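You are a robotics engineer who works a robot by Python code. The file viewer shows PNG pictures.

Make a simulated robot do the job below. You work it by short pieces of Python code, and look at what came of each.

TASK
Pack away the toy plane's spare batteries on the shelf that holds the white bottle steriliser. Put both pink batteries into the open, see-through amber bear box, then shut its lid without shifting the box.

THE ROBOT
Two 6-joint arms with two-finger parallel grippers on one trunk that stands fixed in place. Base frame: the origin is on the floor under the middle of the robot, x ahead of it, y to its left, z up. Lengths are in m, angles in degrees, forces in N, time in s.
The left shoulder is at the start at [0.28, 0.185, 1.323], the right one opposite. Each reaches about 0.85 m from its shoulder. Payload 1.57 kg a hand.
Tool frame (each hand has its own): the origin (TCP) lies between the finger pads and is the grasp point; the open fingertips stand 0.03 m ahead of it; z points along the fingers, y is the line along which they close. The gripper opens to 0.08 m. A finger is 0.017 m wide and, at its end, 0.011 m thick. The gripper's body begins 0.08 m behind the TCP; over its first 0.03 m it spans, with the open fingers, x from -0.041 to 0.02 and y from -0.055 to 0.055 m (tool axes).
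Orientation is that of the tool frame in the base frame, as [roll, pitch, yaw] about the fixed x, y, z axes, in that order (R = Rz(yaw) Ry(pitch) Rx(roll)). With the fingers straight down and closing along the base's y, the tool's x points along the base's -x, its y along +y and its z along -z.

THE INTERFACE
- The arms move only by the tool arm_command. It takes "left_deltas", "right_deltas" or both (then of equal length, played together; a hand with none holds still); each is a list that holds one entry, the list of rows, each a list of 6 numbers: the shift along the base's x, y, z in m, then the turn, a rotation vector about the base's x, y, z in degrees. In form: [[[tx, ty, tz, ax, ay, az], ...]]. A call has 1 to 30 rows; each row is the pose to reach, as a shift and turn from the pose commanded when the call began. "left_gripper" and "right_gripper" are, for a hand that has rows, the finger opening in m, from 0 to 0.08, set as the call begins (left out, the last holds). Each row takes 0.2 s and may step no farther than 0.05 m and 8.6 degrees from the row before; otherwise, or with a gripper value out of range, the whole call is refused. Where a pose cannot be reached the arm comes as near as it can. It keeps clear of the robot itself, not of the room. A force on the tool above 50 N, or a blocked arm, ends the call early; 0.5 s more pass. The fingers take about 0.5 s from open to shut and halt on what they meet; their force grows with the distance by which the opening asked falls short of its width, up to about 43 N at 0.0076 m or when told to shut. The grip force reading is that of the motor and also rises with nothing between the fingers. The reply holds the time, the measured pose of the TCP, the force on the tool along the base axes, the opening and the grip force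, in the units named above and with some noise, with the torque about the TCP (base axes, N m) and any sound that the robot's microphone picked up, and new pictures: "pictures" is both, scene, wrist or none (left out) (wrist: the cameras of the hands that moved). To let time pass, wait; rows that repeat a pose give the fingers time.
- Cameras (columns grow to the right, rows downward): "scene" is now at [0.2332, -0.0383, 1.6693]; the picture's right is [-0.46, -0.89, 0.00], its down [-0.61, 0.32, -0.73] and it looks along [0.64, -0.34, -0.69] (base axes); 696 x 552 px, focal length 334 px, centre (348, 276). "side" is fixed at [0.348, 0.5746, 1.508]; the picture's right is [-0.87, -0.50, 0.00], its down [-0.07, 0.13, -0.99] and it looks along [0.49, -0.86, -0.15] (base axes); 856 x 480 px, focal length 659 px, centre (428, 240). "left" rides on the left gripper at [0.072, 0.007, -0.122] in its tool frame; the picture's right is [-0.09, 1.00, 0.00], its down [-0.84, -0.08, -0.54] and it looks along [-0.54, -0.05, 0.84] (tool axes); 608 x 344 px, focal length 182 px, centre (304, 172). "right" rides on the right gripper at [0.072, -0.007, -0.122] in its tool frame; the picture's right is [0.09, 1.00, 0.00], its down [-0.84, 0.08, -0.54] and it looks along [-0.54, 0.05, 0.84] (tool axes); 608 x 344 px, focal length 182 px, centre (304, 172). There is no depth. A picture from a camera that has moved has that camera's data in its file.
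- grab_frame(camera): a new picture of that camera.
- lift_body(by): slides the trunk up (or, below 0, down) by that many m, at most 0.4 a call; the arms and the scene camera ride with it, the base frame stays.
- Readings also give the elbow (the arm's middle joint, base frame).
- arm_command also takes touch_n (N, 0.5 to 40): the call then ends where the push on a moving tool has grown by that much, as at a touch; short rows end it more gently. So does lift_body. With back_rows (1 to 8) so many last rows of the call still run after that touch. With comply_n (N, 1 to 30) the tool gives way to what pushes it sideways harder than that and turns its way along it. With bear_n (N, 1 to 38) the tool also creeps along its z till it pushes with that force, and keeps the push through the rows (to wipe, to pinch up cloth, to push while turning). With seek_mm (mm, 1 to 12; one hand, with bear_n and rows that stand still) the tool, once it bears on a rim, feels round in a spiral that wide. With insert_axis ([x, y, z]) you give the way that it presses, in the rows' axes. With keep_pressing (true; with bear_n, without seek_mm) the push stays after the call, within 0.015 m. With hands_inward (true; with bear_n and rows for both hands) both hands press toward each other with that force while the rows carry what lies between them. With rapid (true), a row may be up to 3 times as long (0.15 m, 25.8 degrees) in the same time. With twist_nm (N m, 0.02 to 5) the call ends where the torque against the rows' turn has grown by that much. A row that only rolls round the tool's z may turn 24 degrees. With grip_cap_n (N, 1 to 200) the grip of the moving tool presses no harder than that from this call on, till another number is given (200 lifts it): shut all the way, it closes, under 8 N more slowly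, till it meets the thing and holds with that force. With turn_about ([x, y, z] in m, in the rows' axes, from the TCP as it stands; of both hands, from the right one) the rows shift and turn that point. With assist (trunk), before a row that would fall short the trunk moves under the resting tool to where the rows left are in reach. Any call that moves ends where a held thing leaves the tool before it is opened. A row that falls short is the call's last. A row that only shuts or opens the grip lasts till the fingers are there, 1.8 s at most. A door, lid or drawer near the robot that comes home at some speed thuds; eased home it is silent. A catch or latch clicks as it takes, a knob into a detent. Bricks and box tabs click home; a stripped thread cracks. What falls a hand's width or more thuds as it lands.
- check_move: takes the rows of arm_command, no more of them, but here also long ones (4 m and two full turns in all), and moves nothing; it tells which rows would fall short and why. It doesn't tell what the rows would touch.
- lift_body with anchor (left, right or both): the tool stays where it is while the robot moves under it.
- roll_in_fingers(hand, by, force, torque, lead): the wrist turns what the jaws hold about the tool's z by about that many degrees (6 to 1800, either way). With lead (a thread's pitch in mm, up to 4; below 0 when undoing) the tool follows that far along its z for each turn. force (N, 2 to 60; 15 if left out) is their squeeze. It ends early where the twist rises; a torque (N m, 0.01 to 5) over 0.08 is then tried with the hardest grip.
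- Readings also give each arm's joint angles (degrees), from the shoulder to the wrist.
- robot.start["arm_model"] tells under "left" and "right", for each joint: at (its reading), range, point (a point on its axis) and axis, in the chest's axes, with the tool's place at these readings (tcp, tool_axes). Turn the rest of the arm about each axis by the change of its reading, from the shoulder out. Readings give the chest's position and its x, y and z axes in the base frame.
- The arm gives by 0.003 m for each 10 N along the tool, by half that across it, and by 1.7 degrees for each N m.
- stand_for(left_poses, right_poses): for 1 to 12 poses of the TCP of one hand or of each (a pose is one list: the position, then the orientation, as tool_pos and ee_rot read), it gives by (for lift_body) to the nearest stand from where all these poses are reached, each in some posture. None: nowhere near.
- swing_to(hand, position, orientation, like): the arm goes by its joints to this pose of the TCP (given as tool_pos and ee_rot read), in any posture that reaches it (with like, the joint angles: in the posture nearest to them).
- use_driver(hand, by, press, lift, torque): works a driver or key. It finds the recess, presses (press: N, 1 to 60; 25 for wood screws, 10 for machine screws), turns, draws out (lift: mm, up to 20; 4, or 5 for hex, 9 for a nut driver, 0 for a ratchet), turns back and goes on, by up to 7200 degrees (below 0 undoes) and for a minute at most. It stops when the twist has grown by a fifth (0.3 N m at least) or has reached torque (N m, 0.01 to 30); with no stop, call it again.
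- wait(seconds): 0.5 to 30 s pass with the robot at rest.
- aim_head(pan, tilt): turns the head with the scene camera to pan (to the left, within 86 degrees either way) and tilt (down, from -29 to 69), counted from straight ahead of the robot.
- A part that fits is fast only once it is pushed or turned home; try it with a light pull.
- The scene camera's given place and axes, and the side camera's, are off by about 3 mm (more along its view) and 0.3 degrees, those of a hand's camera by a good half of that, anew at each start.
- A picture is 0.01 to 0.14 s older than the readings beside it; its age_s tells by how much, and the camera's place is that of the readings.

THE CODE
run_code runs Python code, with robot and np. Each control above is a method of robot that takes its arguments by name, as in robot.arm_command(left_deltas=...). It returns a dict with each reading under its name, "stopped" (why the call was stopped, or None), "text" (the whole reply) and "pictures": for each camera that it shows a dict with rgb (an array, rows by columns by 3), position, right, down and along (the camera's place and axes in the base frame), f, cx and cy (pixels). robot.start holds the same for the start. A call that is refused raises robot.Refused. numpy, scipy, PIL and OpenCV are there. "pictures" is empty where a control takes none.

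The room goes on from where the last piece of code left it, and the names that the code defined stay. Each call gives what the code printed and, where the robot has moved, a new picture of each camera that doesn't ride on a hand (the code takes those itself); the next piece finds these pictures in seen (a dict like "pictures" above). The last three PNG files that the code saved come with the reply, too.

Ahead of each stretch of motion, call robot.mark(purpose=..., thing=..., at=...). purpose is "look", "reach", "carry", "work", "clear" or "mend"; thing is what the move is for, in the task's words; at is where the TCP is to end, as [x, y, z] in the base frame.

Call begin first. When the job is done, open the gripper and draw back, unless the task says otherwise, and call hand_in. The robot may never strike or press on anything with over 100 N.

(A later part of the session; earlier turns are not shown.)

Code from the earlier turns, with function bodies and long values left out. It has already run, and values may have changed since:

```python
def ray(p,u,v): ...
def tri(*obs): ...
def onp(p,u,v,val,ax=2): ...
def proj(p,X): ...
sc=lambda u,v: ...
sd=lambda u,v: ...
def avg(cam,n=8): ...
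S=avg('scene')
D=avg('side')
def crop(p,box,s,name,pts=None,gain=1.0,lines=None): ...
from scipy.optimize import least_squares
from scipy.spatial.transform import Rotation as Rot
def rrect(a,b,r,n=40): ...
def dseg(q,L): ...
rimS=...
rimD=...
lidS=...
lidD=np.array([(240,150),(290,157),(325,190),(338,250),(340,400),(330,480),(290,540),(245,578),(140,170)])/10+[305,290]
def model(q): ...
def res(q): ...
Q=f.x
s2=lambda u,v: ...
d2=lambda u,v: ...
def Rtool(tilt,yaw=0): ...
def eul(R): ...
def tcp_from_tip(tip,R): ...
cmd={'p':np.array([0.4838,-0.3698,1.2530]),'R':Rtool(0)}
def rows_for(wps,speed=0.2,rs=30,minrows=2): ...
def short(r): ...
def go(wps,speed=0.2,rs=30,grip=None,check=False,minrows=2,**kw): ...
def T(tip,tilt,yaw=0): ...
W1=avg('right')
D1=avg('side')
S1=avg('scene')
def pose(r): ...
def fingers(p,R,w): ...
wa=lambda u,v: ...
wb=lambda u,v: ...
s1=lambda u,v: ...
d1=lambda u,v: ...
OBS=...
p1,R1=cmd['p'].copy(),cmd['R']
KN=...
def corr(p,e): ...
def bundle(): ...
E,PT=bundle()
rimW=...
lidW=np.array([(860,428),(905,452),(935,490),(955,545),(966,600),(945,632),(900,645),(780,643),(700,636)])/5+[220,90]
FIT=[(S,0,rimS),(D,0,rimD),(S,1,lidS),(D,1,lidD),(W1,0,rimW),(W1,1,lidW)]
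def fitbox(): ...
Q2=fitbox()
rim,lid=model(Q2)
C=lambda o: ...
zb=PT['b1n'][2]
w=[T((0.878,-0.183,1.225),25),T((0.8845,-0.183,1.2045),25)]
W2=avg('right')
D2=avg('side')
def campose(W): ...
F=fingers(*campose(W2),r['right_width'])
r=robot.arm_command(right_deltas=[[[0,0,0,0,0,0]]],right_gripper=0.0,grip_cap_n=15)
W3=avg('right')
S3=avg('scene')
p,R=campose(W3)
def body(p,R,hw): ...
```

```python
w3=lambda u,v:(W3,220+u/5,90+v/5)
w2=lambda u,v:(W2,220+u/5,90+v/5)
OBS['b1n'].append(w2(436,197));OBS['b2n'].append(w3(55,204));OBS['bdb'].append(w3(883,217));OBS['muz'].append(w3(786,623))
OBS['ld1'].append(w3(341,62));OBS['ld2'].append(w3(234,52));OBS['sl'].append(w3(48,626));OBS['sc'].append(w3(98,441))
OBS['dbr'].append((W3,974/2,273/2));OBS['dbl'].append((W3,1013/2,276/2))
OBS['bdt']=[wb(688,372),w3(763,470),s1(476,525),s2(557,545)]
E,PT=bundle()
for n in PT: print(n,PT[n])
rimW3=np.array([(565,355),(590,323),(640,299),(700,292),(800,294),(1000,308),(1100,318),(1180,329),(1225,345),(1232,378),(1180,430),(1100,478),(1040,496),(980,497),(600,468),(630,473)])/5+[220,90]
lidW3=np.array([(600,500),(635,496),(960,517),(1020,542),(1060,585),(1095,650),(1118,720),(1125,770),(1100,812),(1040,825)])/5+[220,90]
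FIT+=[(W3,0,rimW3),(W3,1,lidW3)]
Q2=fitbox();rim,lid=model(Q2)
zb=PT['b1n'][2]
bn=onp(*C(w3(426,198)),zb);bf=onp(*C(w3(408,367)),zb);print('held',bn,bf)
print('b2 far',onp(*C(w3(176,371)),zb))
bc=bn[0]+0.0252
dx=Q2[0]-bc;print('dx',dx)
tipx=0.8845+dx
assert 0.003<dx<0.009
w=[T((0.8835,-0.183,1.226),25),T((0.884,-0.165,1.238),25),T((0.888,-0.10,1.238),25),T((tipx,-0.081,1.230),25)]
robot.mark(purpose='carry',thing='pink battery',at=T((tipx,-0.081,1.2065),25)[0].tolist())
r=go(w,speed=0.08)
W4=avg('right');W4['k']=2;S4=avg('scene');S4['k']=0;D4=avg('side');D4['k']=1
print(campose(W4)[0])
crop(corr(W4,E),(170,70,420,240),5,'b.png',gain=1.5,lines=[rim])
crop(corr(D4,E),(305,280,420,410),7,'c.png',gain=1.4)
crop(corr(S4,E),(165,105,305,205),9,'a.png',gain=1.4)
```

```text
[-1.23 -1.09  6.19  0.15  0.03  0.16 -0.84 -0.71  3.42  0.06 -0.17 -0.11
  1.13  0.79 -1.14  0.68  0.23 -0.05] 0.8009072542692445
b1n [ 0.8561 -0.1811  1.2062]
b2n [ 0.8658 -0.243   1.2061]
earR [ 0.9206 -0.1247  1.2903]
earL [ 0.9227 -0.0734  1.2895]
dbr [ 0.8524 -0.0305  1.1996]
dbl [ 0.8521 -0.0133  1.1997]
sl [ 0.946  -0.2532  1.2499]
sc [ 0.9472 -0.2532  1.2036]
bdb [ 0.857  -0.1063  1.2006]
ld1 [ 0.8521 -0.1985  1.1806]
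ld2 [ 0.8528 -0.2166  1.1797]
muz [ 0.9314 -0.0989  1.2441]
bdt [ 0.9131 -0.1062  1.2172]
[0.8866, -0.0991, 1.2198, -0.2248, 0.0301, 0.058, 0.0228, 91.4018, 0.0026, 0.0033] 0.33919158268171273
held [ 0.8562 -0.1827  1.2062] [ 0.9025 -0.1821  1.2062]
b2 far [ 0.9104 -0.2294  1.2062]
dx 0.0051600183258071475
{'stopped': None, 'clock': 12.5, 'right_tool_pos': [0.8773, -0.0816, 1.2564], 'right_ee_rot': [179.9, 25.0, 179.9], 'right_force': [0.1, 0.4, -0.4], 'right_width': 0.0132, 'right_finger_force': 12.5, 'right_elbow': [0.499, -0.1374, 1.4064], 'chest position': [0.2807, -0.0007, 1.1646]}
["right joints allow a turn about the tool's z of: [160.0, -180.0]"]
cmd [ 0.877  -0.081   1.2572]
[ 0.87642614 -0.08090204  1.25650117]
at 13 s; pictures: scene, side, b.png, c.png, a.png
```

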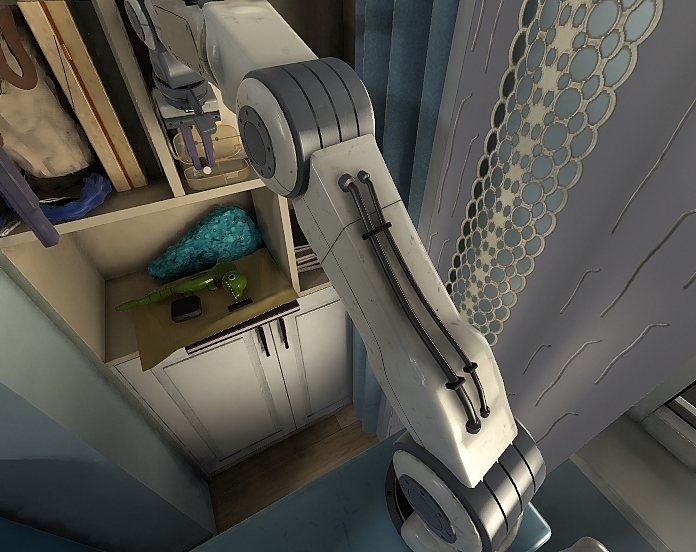

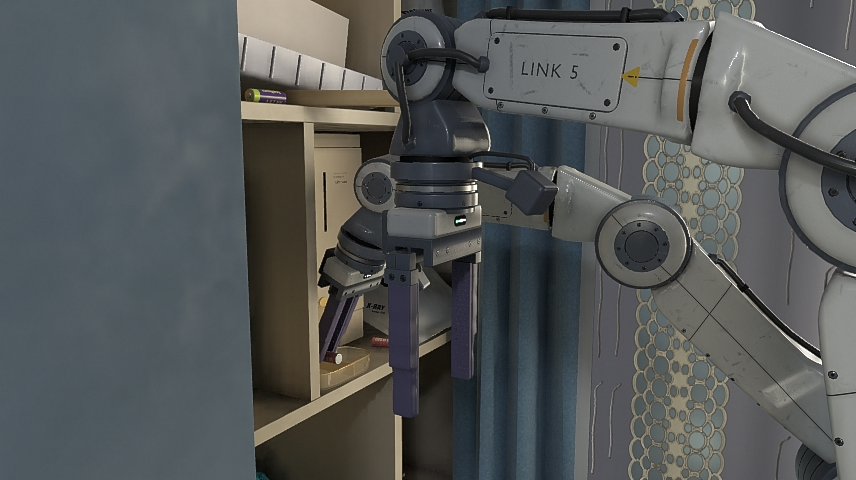

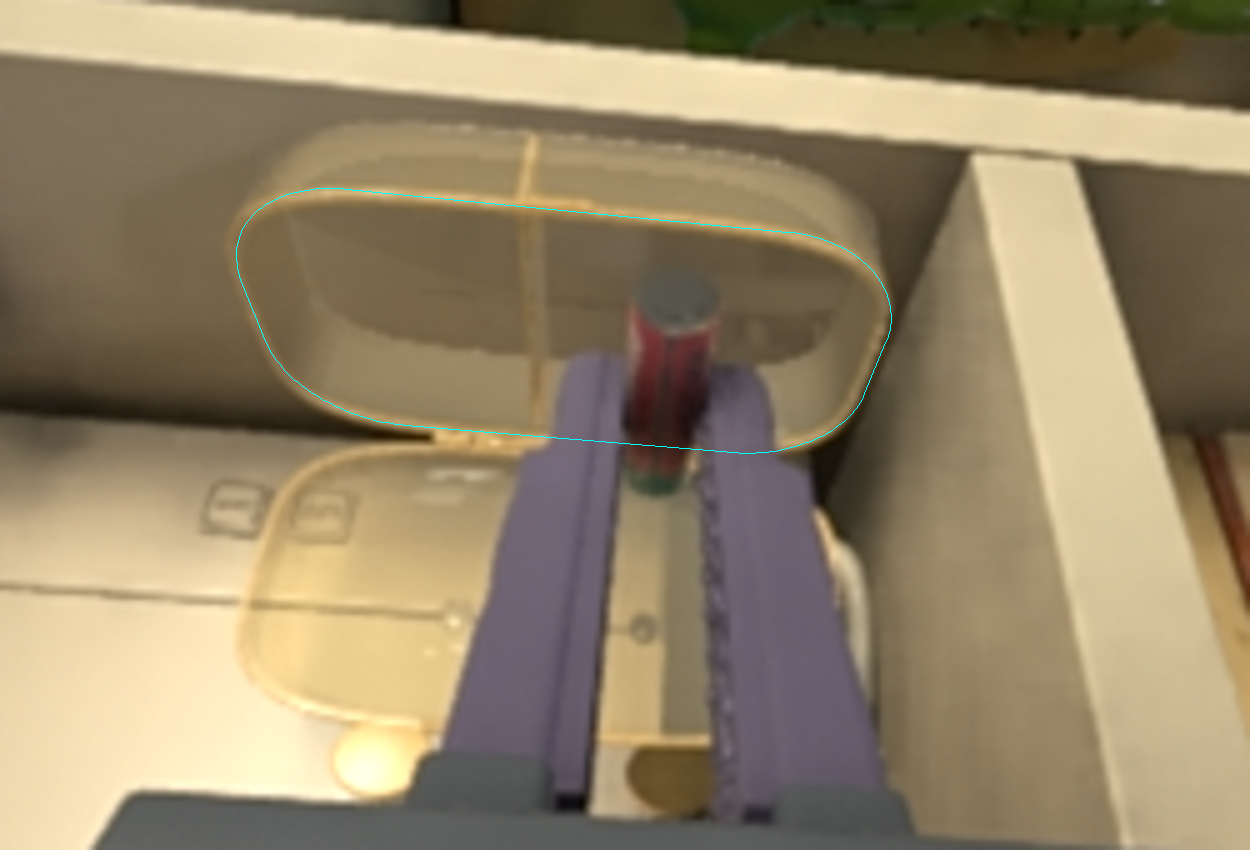

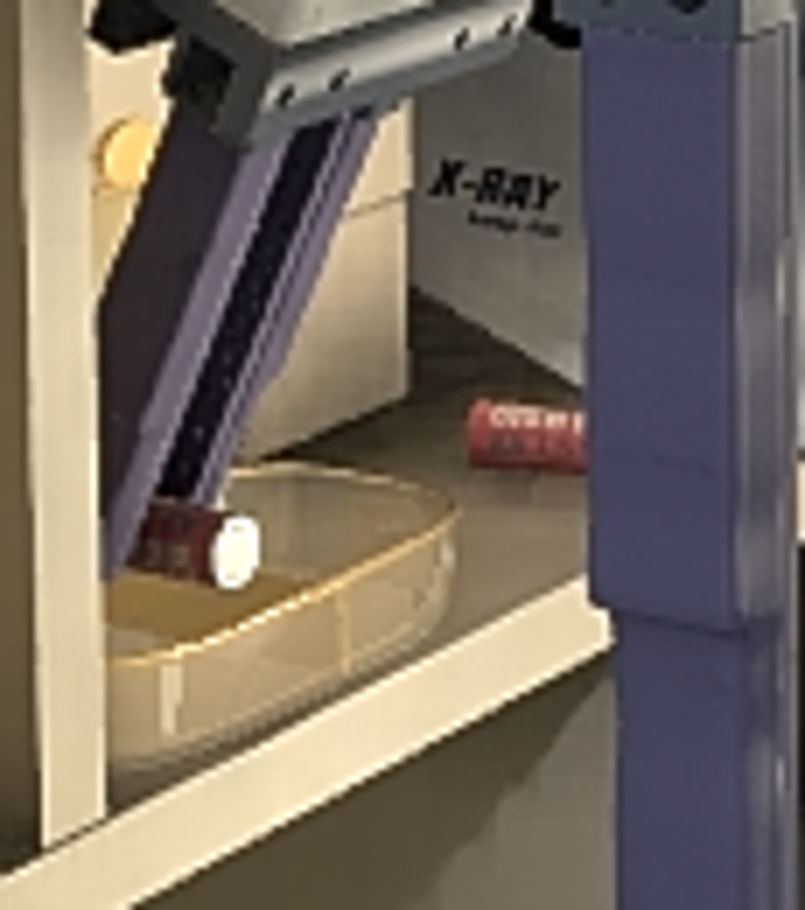

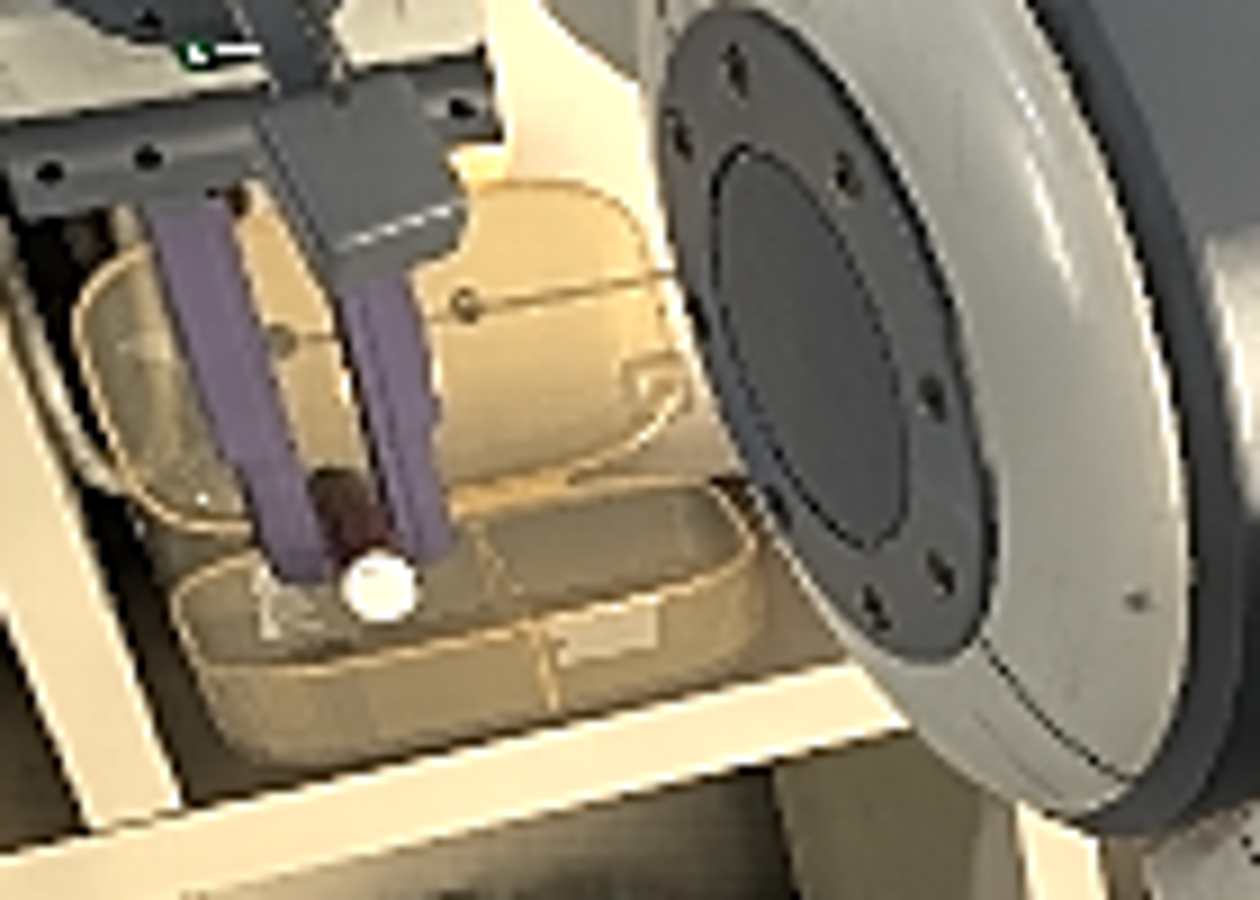

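```python
print(tri(C((W4,170+676/5,70+298/5)),C((D4,305+236/7,280+552/7)),C((S4,165+380/9,105+587/9))))
r=go([T((tipx,-0.081,1.2056),25)],speed=0.025,touch_n=2.5)
W5=avg('right');W5['k']=2;S5=avg('scene');S5['k']=0;D5=avg('side');D5['k']=1
print(campose(W5)[0])
crop(corr(W5,E),(170,70,420,240),5,'b.png',gain=1.5,lines=[rim])
crop(corr(D5,E),(305,280,420,410),7,'c.png',gain=1.4)
crop(corr(S5,E),(165,105,305,205),9,'a.png',gain=1.4)
```

```text
(array([ 0.8622, -0.0805,  1.2311]), [0.0005, 0.0002, 0.0006])
{'stopped': None, 'clock': 14.3, 'right_tool_pos': [0.8771, -0.0824, 1.2329], 'right_ee_rot': [179.9, 25.0, 179.9], 'right_force': [-0.2, 1.1, 0.5], 'right_width': 0.0132, 'right_finger_force': 12.9, 'right_elbow': [0.4958, -0.1394, 1.4125], 'chest position': [0.2807, -0.0007, 1.1646]}
["right joints allow a turn about the tool's z of: [160.0, -180.0]"]
cmd [ 0.877  -0.081   1.2328]
[ 0.87775665 -0.08184656  1.23258432]
at 14 s; pictures: scene, side, b.png, c.png, a.png
```

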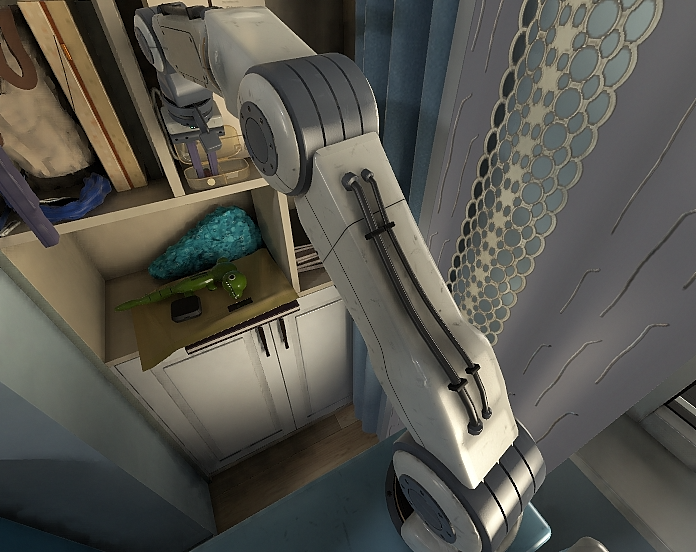

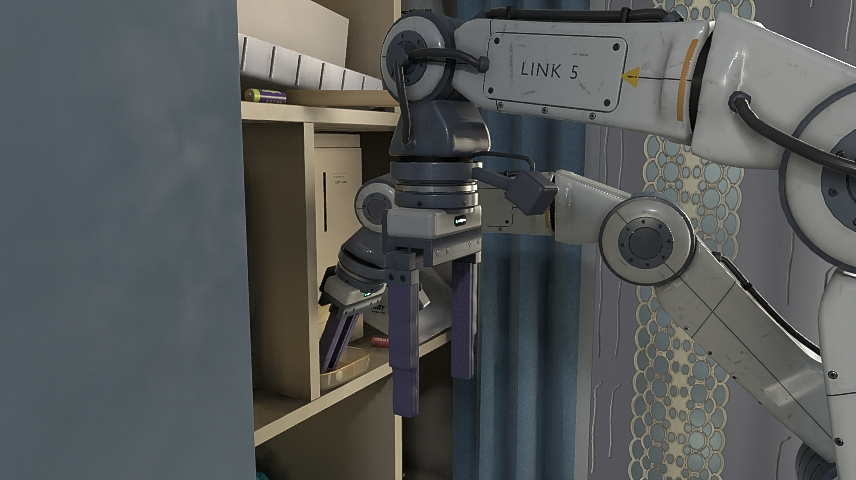

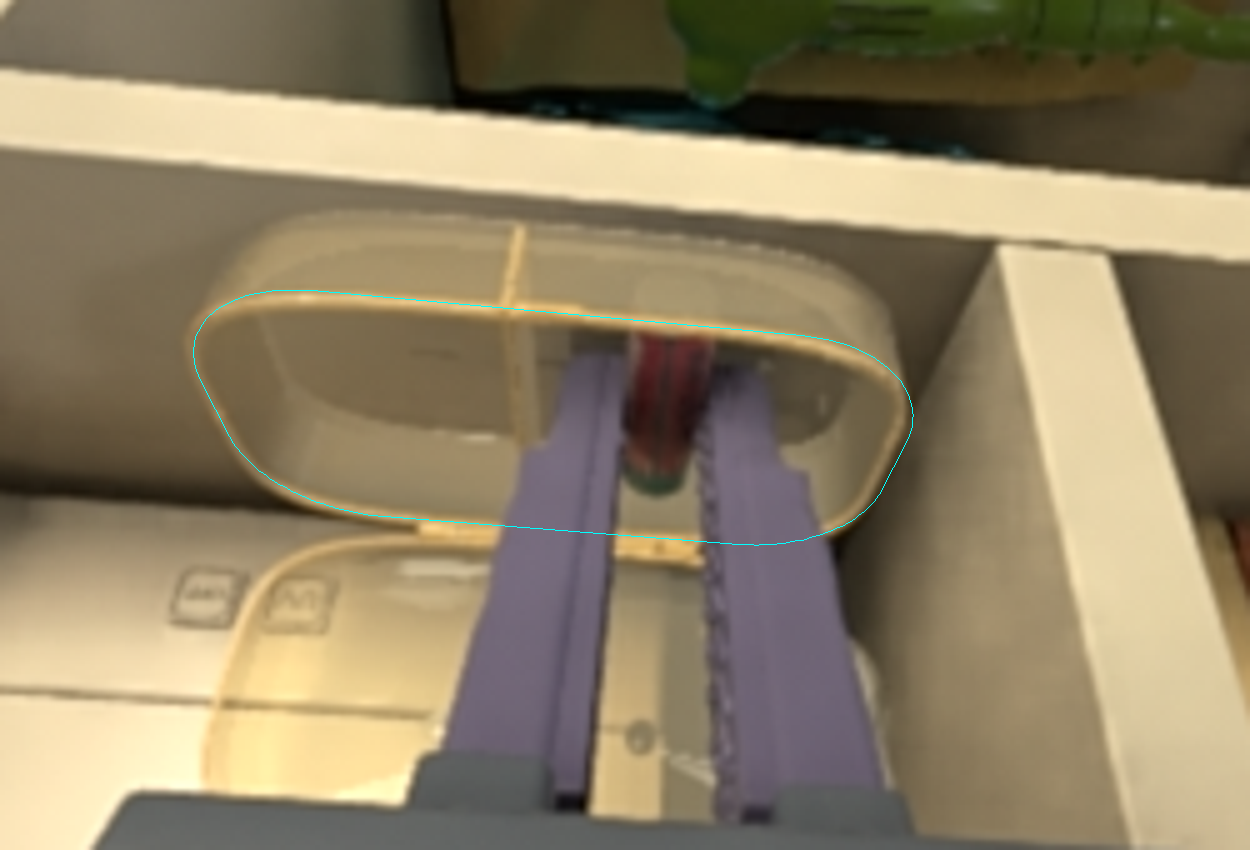

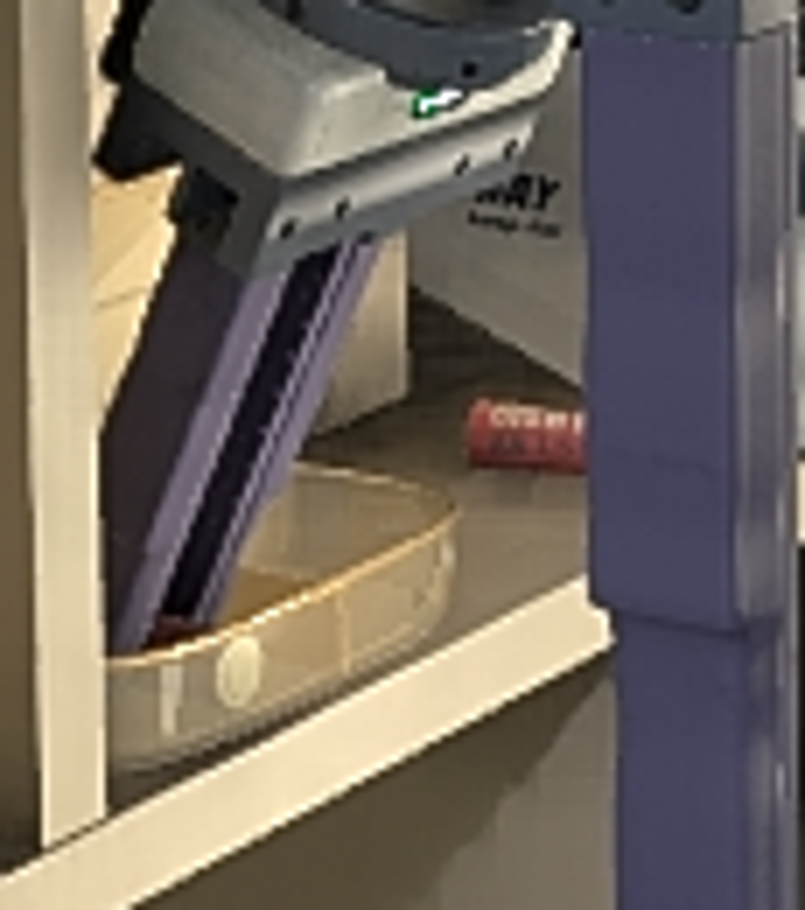

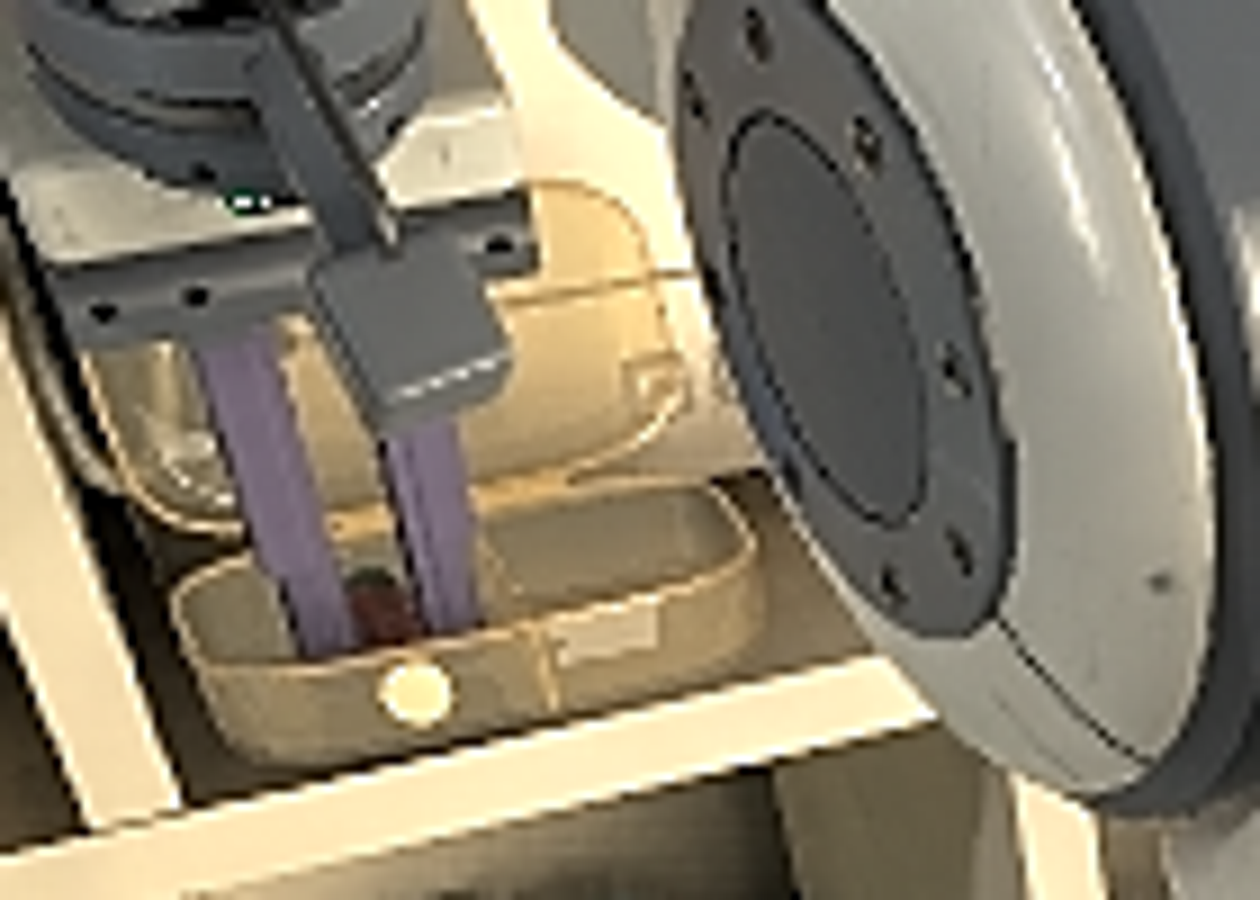

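```python
robot.mark(purpose='clear',thing='pink battery',at=T((tipx-0.003,-0.083,1.234),25)[0].tolist())
r=robot.arm_command(right_deltas=[[[0,0,0,0,0,0]]],right_gripper=0.019);short(r)
r=go([T((tipx-0.001,-0.081,1.224),25),T((tipx-0.003,-0.083,1.234),25)],speed=0.06)
w=[T((0.884,-0.12,1.242),25,3),T((0.883,-0.20,1.241),25,12),T((0.885,-0.2378,1.228),25,15.5)]
robot.mark(purpose='reach',thing='second pink battery',at=w[-1][0].tolist())
r=go(w,speed=0.12,grip=0.026)
W6=avg('right');W6['k']=2;S6=avg('scene');S6['k']=0;D6=avg('side');D6['k']=1
print(campose(W6)[0])
def cyl(n,yaw,L=0.0495,r=0.0071,o=0.001):
    a=np.array([np.cos(np.radians(yaw)),np.sin(np.radians(yaw)),0]);b=np.array([-a[1],a[0],0]);t=np.linspace(0,2*np.pi,30)
    c=np.outer(np.cos(t),b)*r+np.outer(np.sin(t),[0,0,1])*r
    return [n+a*o+c,n+a*(L+o)+c]
crop(corr(W6,E),(250,100,370,190),10,'b.png',gain=1.5,lines=cyl(PT['b2n'],15.5))
crop(corr(W6,E),(0,0,608,344),2,'c.png',gain=1.4)
crop(corr(S6,E),(165,105,305,205),9,'a.png',gain=1.4,lines=cyl(PT['b2n'],15.5))
```

```text
{'stopped': None, 'clock': 14.8, 'right_tool_pos': [0.8764, -0.082, 1.2323], 'right_ee_rot': [179.9, 25.0, 179.9], 'right_force': [0.0, 0.1, 0.9], 'right_width': 0.0191, 'right_finger_force': 0.1, 'right_elbow': [0.4947, -0.1397, 1.4113], 'chest position': [0.2807, -0.0007, 1.1646]}
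["right joints allow a turn about the tool's z of: [160.0, -180.0]"]
{'stopped': None, 'clock': 16.0, 'right_tool_pos': [0.8747, -0.0837, 1.2612], 'right_ee_rot': [179.9, 25.0, 179.9], 'right_force': [0.5, -0.4, 0.0], 'right_width': 0.0191, 'right_finger_force': 0.1, 'right_elbow': [0.4948, -0.1427, 1.4091], 'chest position': [0.2807, -0.0007, 1.1646]}
["right joints allow a turn about the tool's z of: [160.0, -180.0]"]
cmd [ 0.874  -0.083   1.2612]
{'stopped': None, 'clock': 18.2, 'right_tool_pos': [0.8734, -0.2414, 1.2546], 'right_ee_rot': [179.7, 25.0, -164.8], 'right_force': [0.3, 0.7, 0.3], 'right_width': 0.026, 'right_finger_force': 0.0, 'right_elbow': [0.4965, -0.2203, 1.4133], 'chest position': [0.2807, -0.0007, 1.1646]}
["right joints allow a turn about the tool's z of: [190.0, -140.0]"]
cmd [ 0.8728 -0.2412  1.2552]
[ 0.87210815 -0.24113428  1.2537069 ]
at 18 s; pictures: scene, side, b.png, c.png, a.png
```

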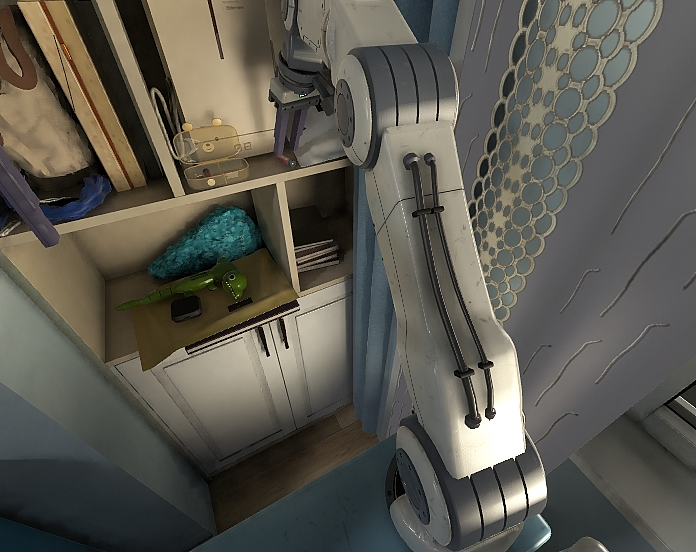

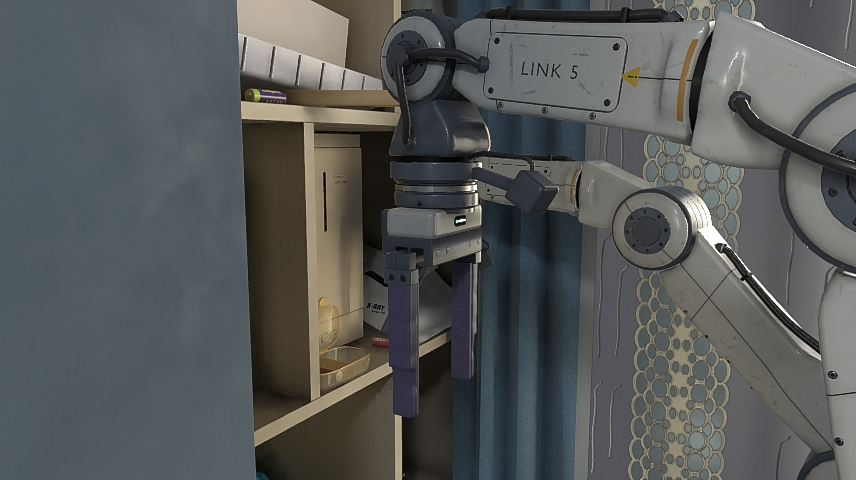

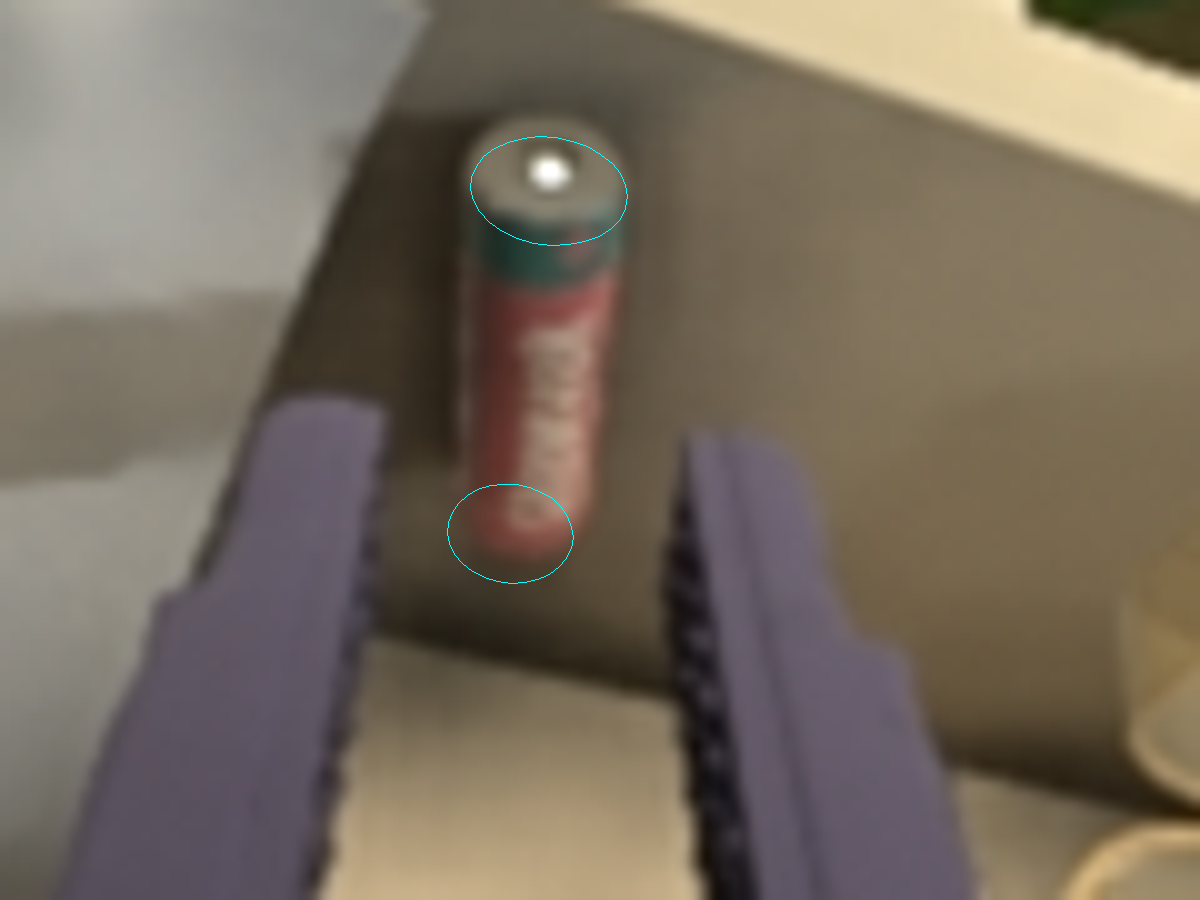

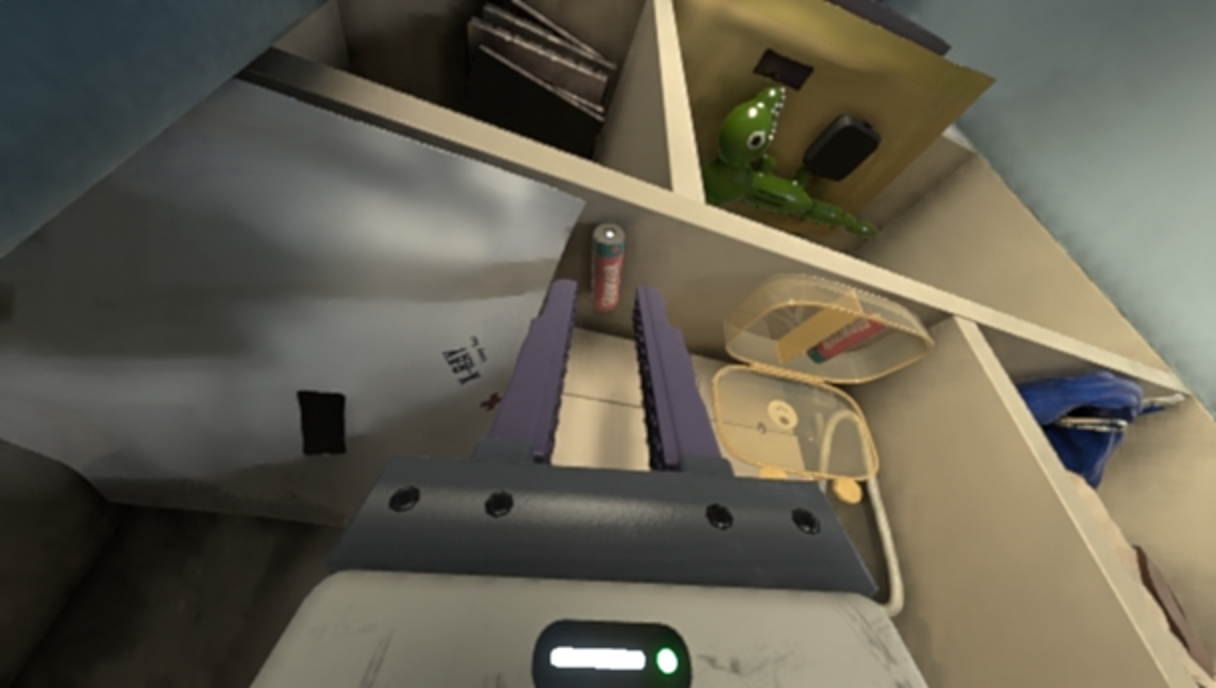

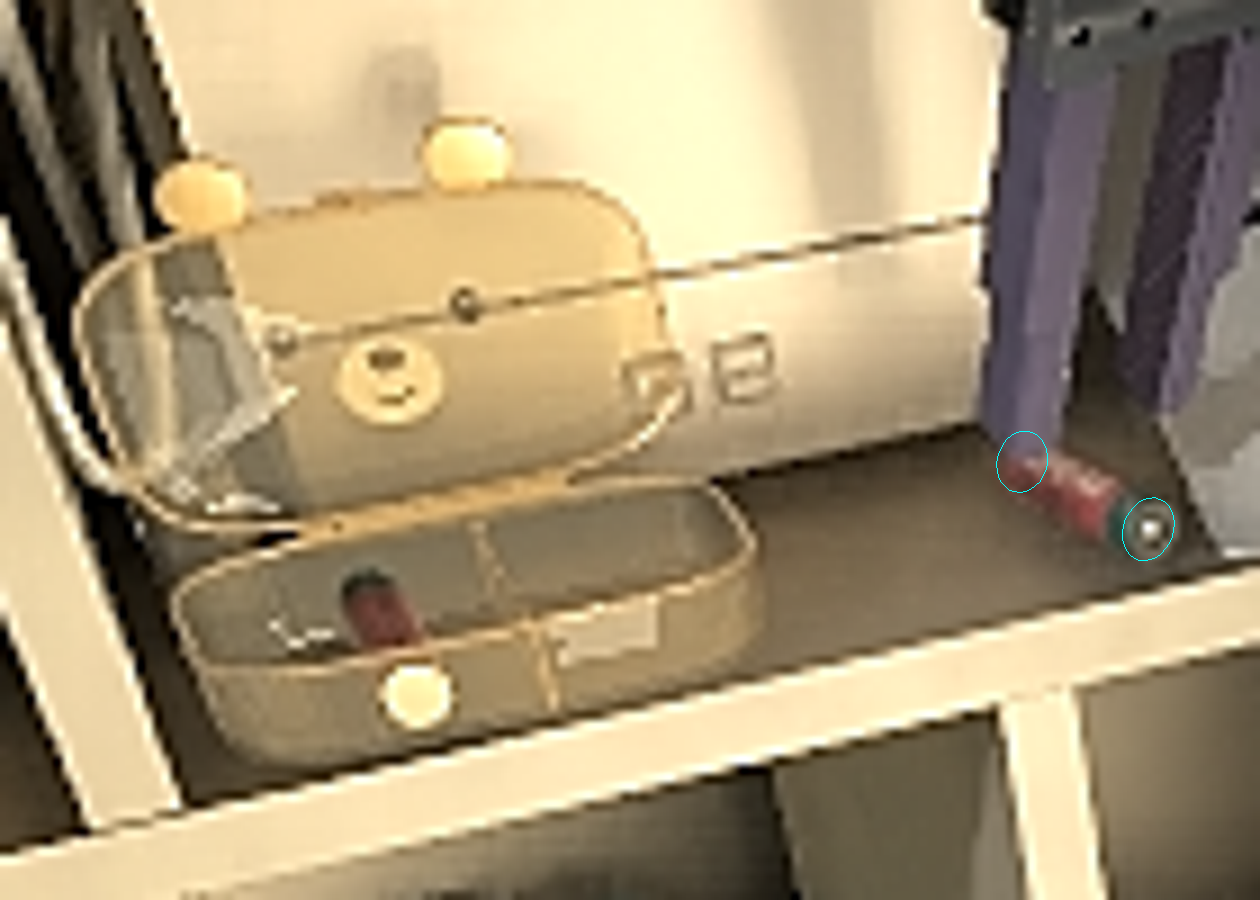

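```python
be=[onp(*C((W6,250+u/10,100+v/10)),1.201) for u,v in [(430,15),(300,290),(200,550)]];print(be)
assert be[1][1]<-0.2605
w=[T((0.8917,-0.2348,1.2047),25,17.5)]
robot.mark(purpose='reach',thing='second pink battery',at=w[-1][0].tolist())
r=go(w,speed=0.04,touch_n=4,grip=0.023)
if r['stopped'] is None:
    r=robot.arm_command(right_deltas=[[[0,0,0,0,0,0]]],right_gripper=0.0,grip_cap_n=15);short(r)
W7=avg('right');W7['k']=2
print(campose(W7)[0])
crop(W7,(250,100,370,190),10,'b.png',gain=1.5)
crop(W3,(250,100,370,190),10,'c.png',gain=1.5)
print('divider',[onp(*C((W5,170+u/5,70+v/5)),z) for u,v,z in [(519,228,1.2006),(510,300,1.2172)]],[onp(*C((W4,170+u/5,70+v/5)),z) for u,v,z in [(531,137,1.2006),(524,198,1.2172),(538,420,1.2172)]])
print('right wall',onp(*C((W5,170+215/5,70+400/5)),1.2198),onp(*C((W4,170+250/5,70+305/5)),1.2198))
```

```text
[array([ 0.857 , -0.2574,  1.201 ]), array([ 0.8922, -0.26  ,  1.201 ]), array([ 0.938 , -0.2609,  1.201 ])]
Traceback (most recent call last):
  File "code15", line 3, in <module>
    assert be[1][1]<-0.2605
           ^^^^^^^^^^^^^^^^
AssertionError
at 18 s; pictures: none, as the robot has not moved
```

```python
w=[T((0.8915,-0.2343,1.2047),25,17.5)]
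robot.mark(purpose='reach',thing='second pink battery',at=w[-1][0].tolist())
r=go(w,speed=0.04,touch_n=4,grip=0.022)
if r['stopped'] is None:
    r=robot.arm_command(right_deltas=[[[0,0,0,0,0,0]]],right_gripper=0.0,grip_cap_n=15);short(r)
W7=avg('right');W7['k']=2
print(campose(W7)[0])
crop(W7,(250,100,370,190),10,'b.png',gain=1.5)
crop(W3,(250,100,370,190),10,'c.png',gain=1.5)
print('divider',[onp(*C((W5,170+u/5,70+v/5)),z) for u,v,z in [(519,228,1.2006),(510,300,1.2172)]],[onp(*C((W4,170+u/5,70+v/5)),z) for u,v,z in [(531,137,1.2006),(524,198,1.2172),(538,420,1.2172)]])
print('right wall',onp(*C((W5,170+215/5,70+400/5)),1.2198),onp(*C((W4,170+250/5,70+305/5)),1.2198))
```

```text
{'stopped': None, 'clock': 19.6, 'right_tool_pos': [0.8798, -0.2386, 1.2319], 'right_ee_rot': [179.7, 25.1, -162.8], 'right_force': [-0.4, 0.6, 0.2], 'right_width': 0.0234, 'right_finger_force': 0.0, 'right_elbow': [0.5, -0.2229, 1.4051], 'chest position': [0.2807, -0.0007, 1.1646]}
["right joints allow a turn about the tool's z of: [200.0, -140.0]"]
cmd [ 0.8794 -0.2381  1.2319]
{'stopped': None, 'clock': 20.6, 'right_tool_pos': [0.88, -0.2385, 1.2315], 'right_ee_rot': [179.7, 25.1, -162.8], 'right_force': [-0.3, 0.6, 0.8], 'right_width': 0.0135, 'right_finger_force': 12.1, 'right_elbow': [0.5007, -0.2212, 1.4083], 'chest position': [0.2807, -0.0007, 1.1646]}
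["right joints allow a turn about the tool's z of: [200.0, -140.0]"]
[ 0.87810515 -0.23780999  1.2309867 ]
divider [array([ 0.8581, -0.1074,  1.2006]), array([ 0.8573, -0.1066,  1.2172])] [array([ 0.8574, -0.1075,  1.2006]), array([ 0.8569, -0.1066,  1.2172]), array([ 0.9143, -0.1064,  1.2172])]
right wall [ 0.8834 -0.1564  1.2198] [ 0.8842 -0.1572  1.2198]
at 21 s; pictures: scene, side, b.png, c.png
```

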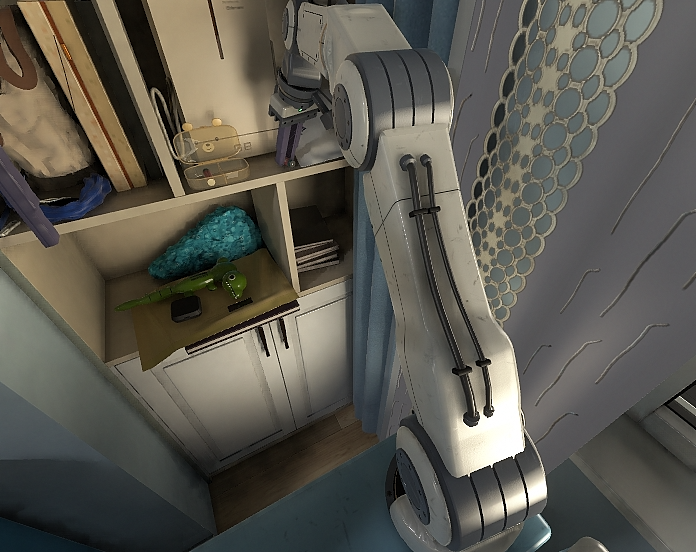

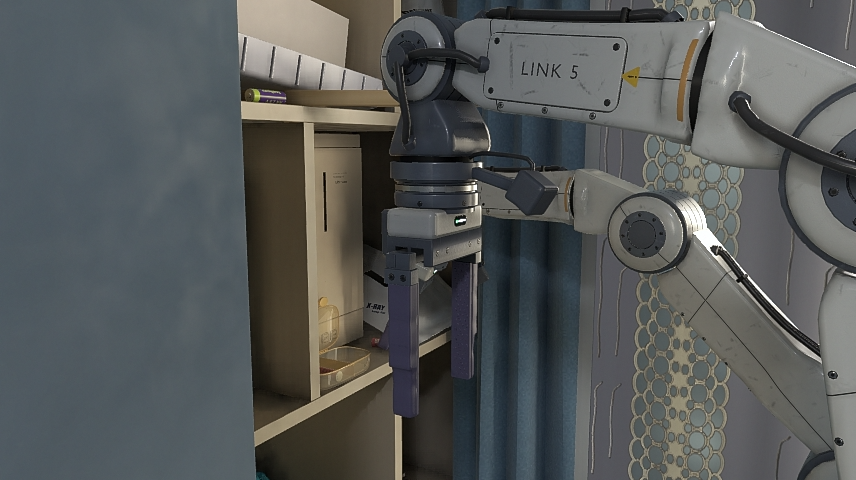

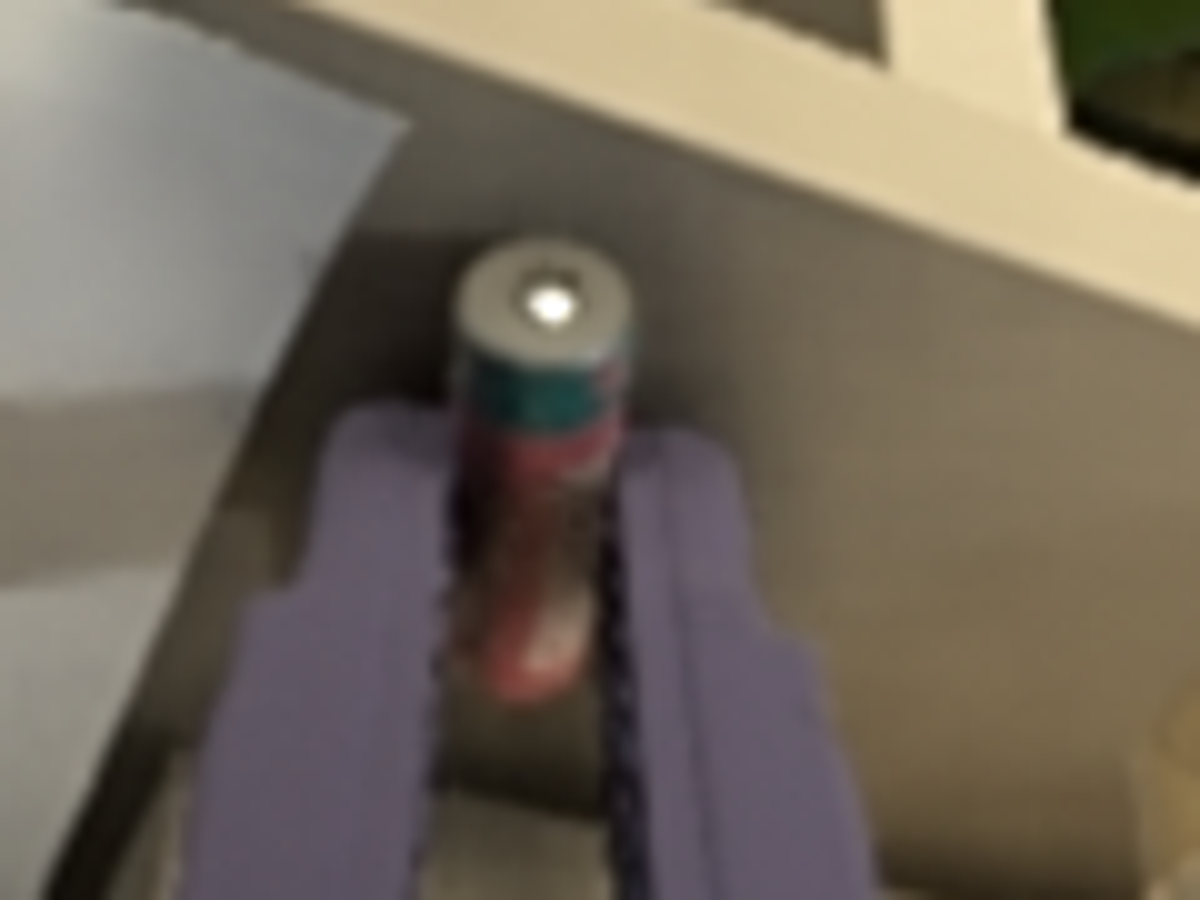

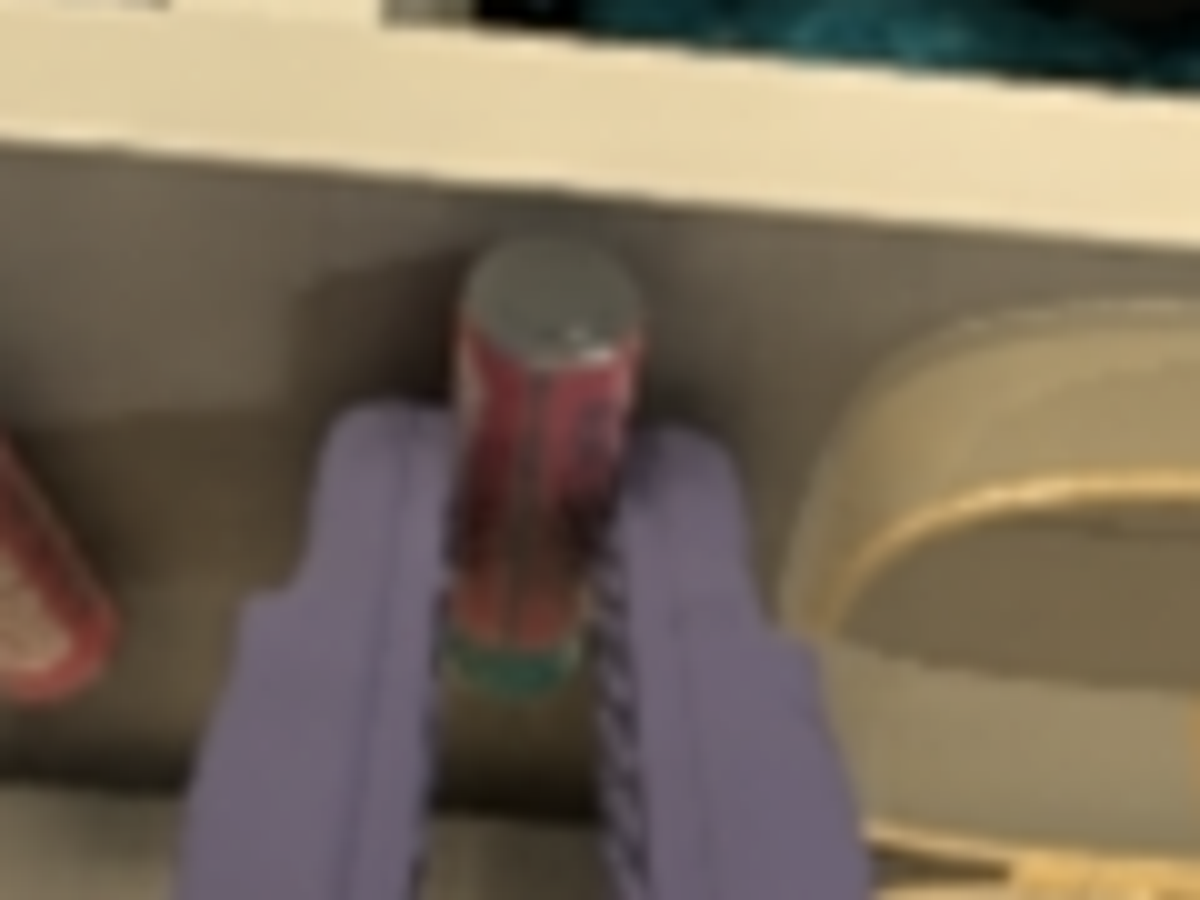

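```python
robot.mark(purpose='carry',thing='second pink battery',at=T((tipx,-0.130,1.2058),25)[0].tolist())
w=[T((0.890,-0.231,1.224),25,16.5),T((0.888,-0.20,1.238),25,10),T((0.8885,-0.148,1.238),25,1.5),T((tipx,-0.130,1.230),25,0)]
r=go(w,speed=0.08)
Wt=robot.grab_frame(camera='right')['pictures']['right']
assert r['stopped'] is None and 0.012<r['right_width']<0.015
W8=avg('right');W8['k']=2;S8=avg('scene');S8['k']=0;D8=avg('side');D8['k']=1
print(campose(W8)[0])
crop(corr(W8,E),(220,70,470,240),5,'b.png',gain=1.5,lines=[rim])
crop(corr(D8,E),(305,280,420,410),7,'c.png',gain=1.4)
```

```text
{'stopped': None, 'clock': 23.3, 'right_tool_pos': [0.8763, -0.1295, 1.2573], 'right_ee_rot': [-179.9, 24.8, -179.8], 'right_force': [-0.2, 0.7, -0.1], 'right_width': 0.0133, 'right_finger_force': 12.2, 'right_elbow': [0.4943, -0.1594, 1.4129], 'chest position': [0.2807, -0.0007, 1.1646]}
["right joints allow a turn about the tool's z of: [160.0, -180.0]"]
cmd [ 0.877  -0.13    1.2572]
[ 0.87648129 -0.13006865  1.25590061]
at 23 s; pictures: scene, side, b.png, c.png
```

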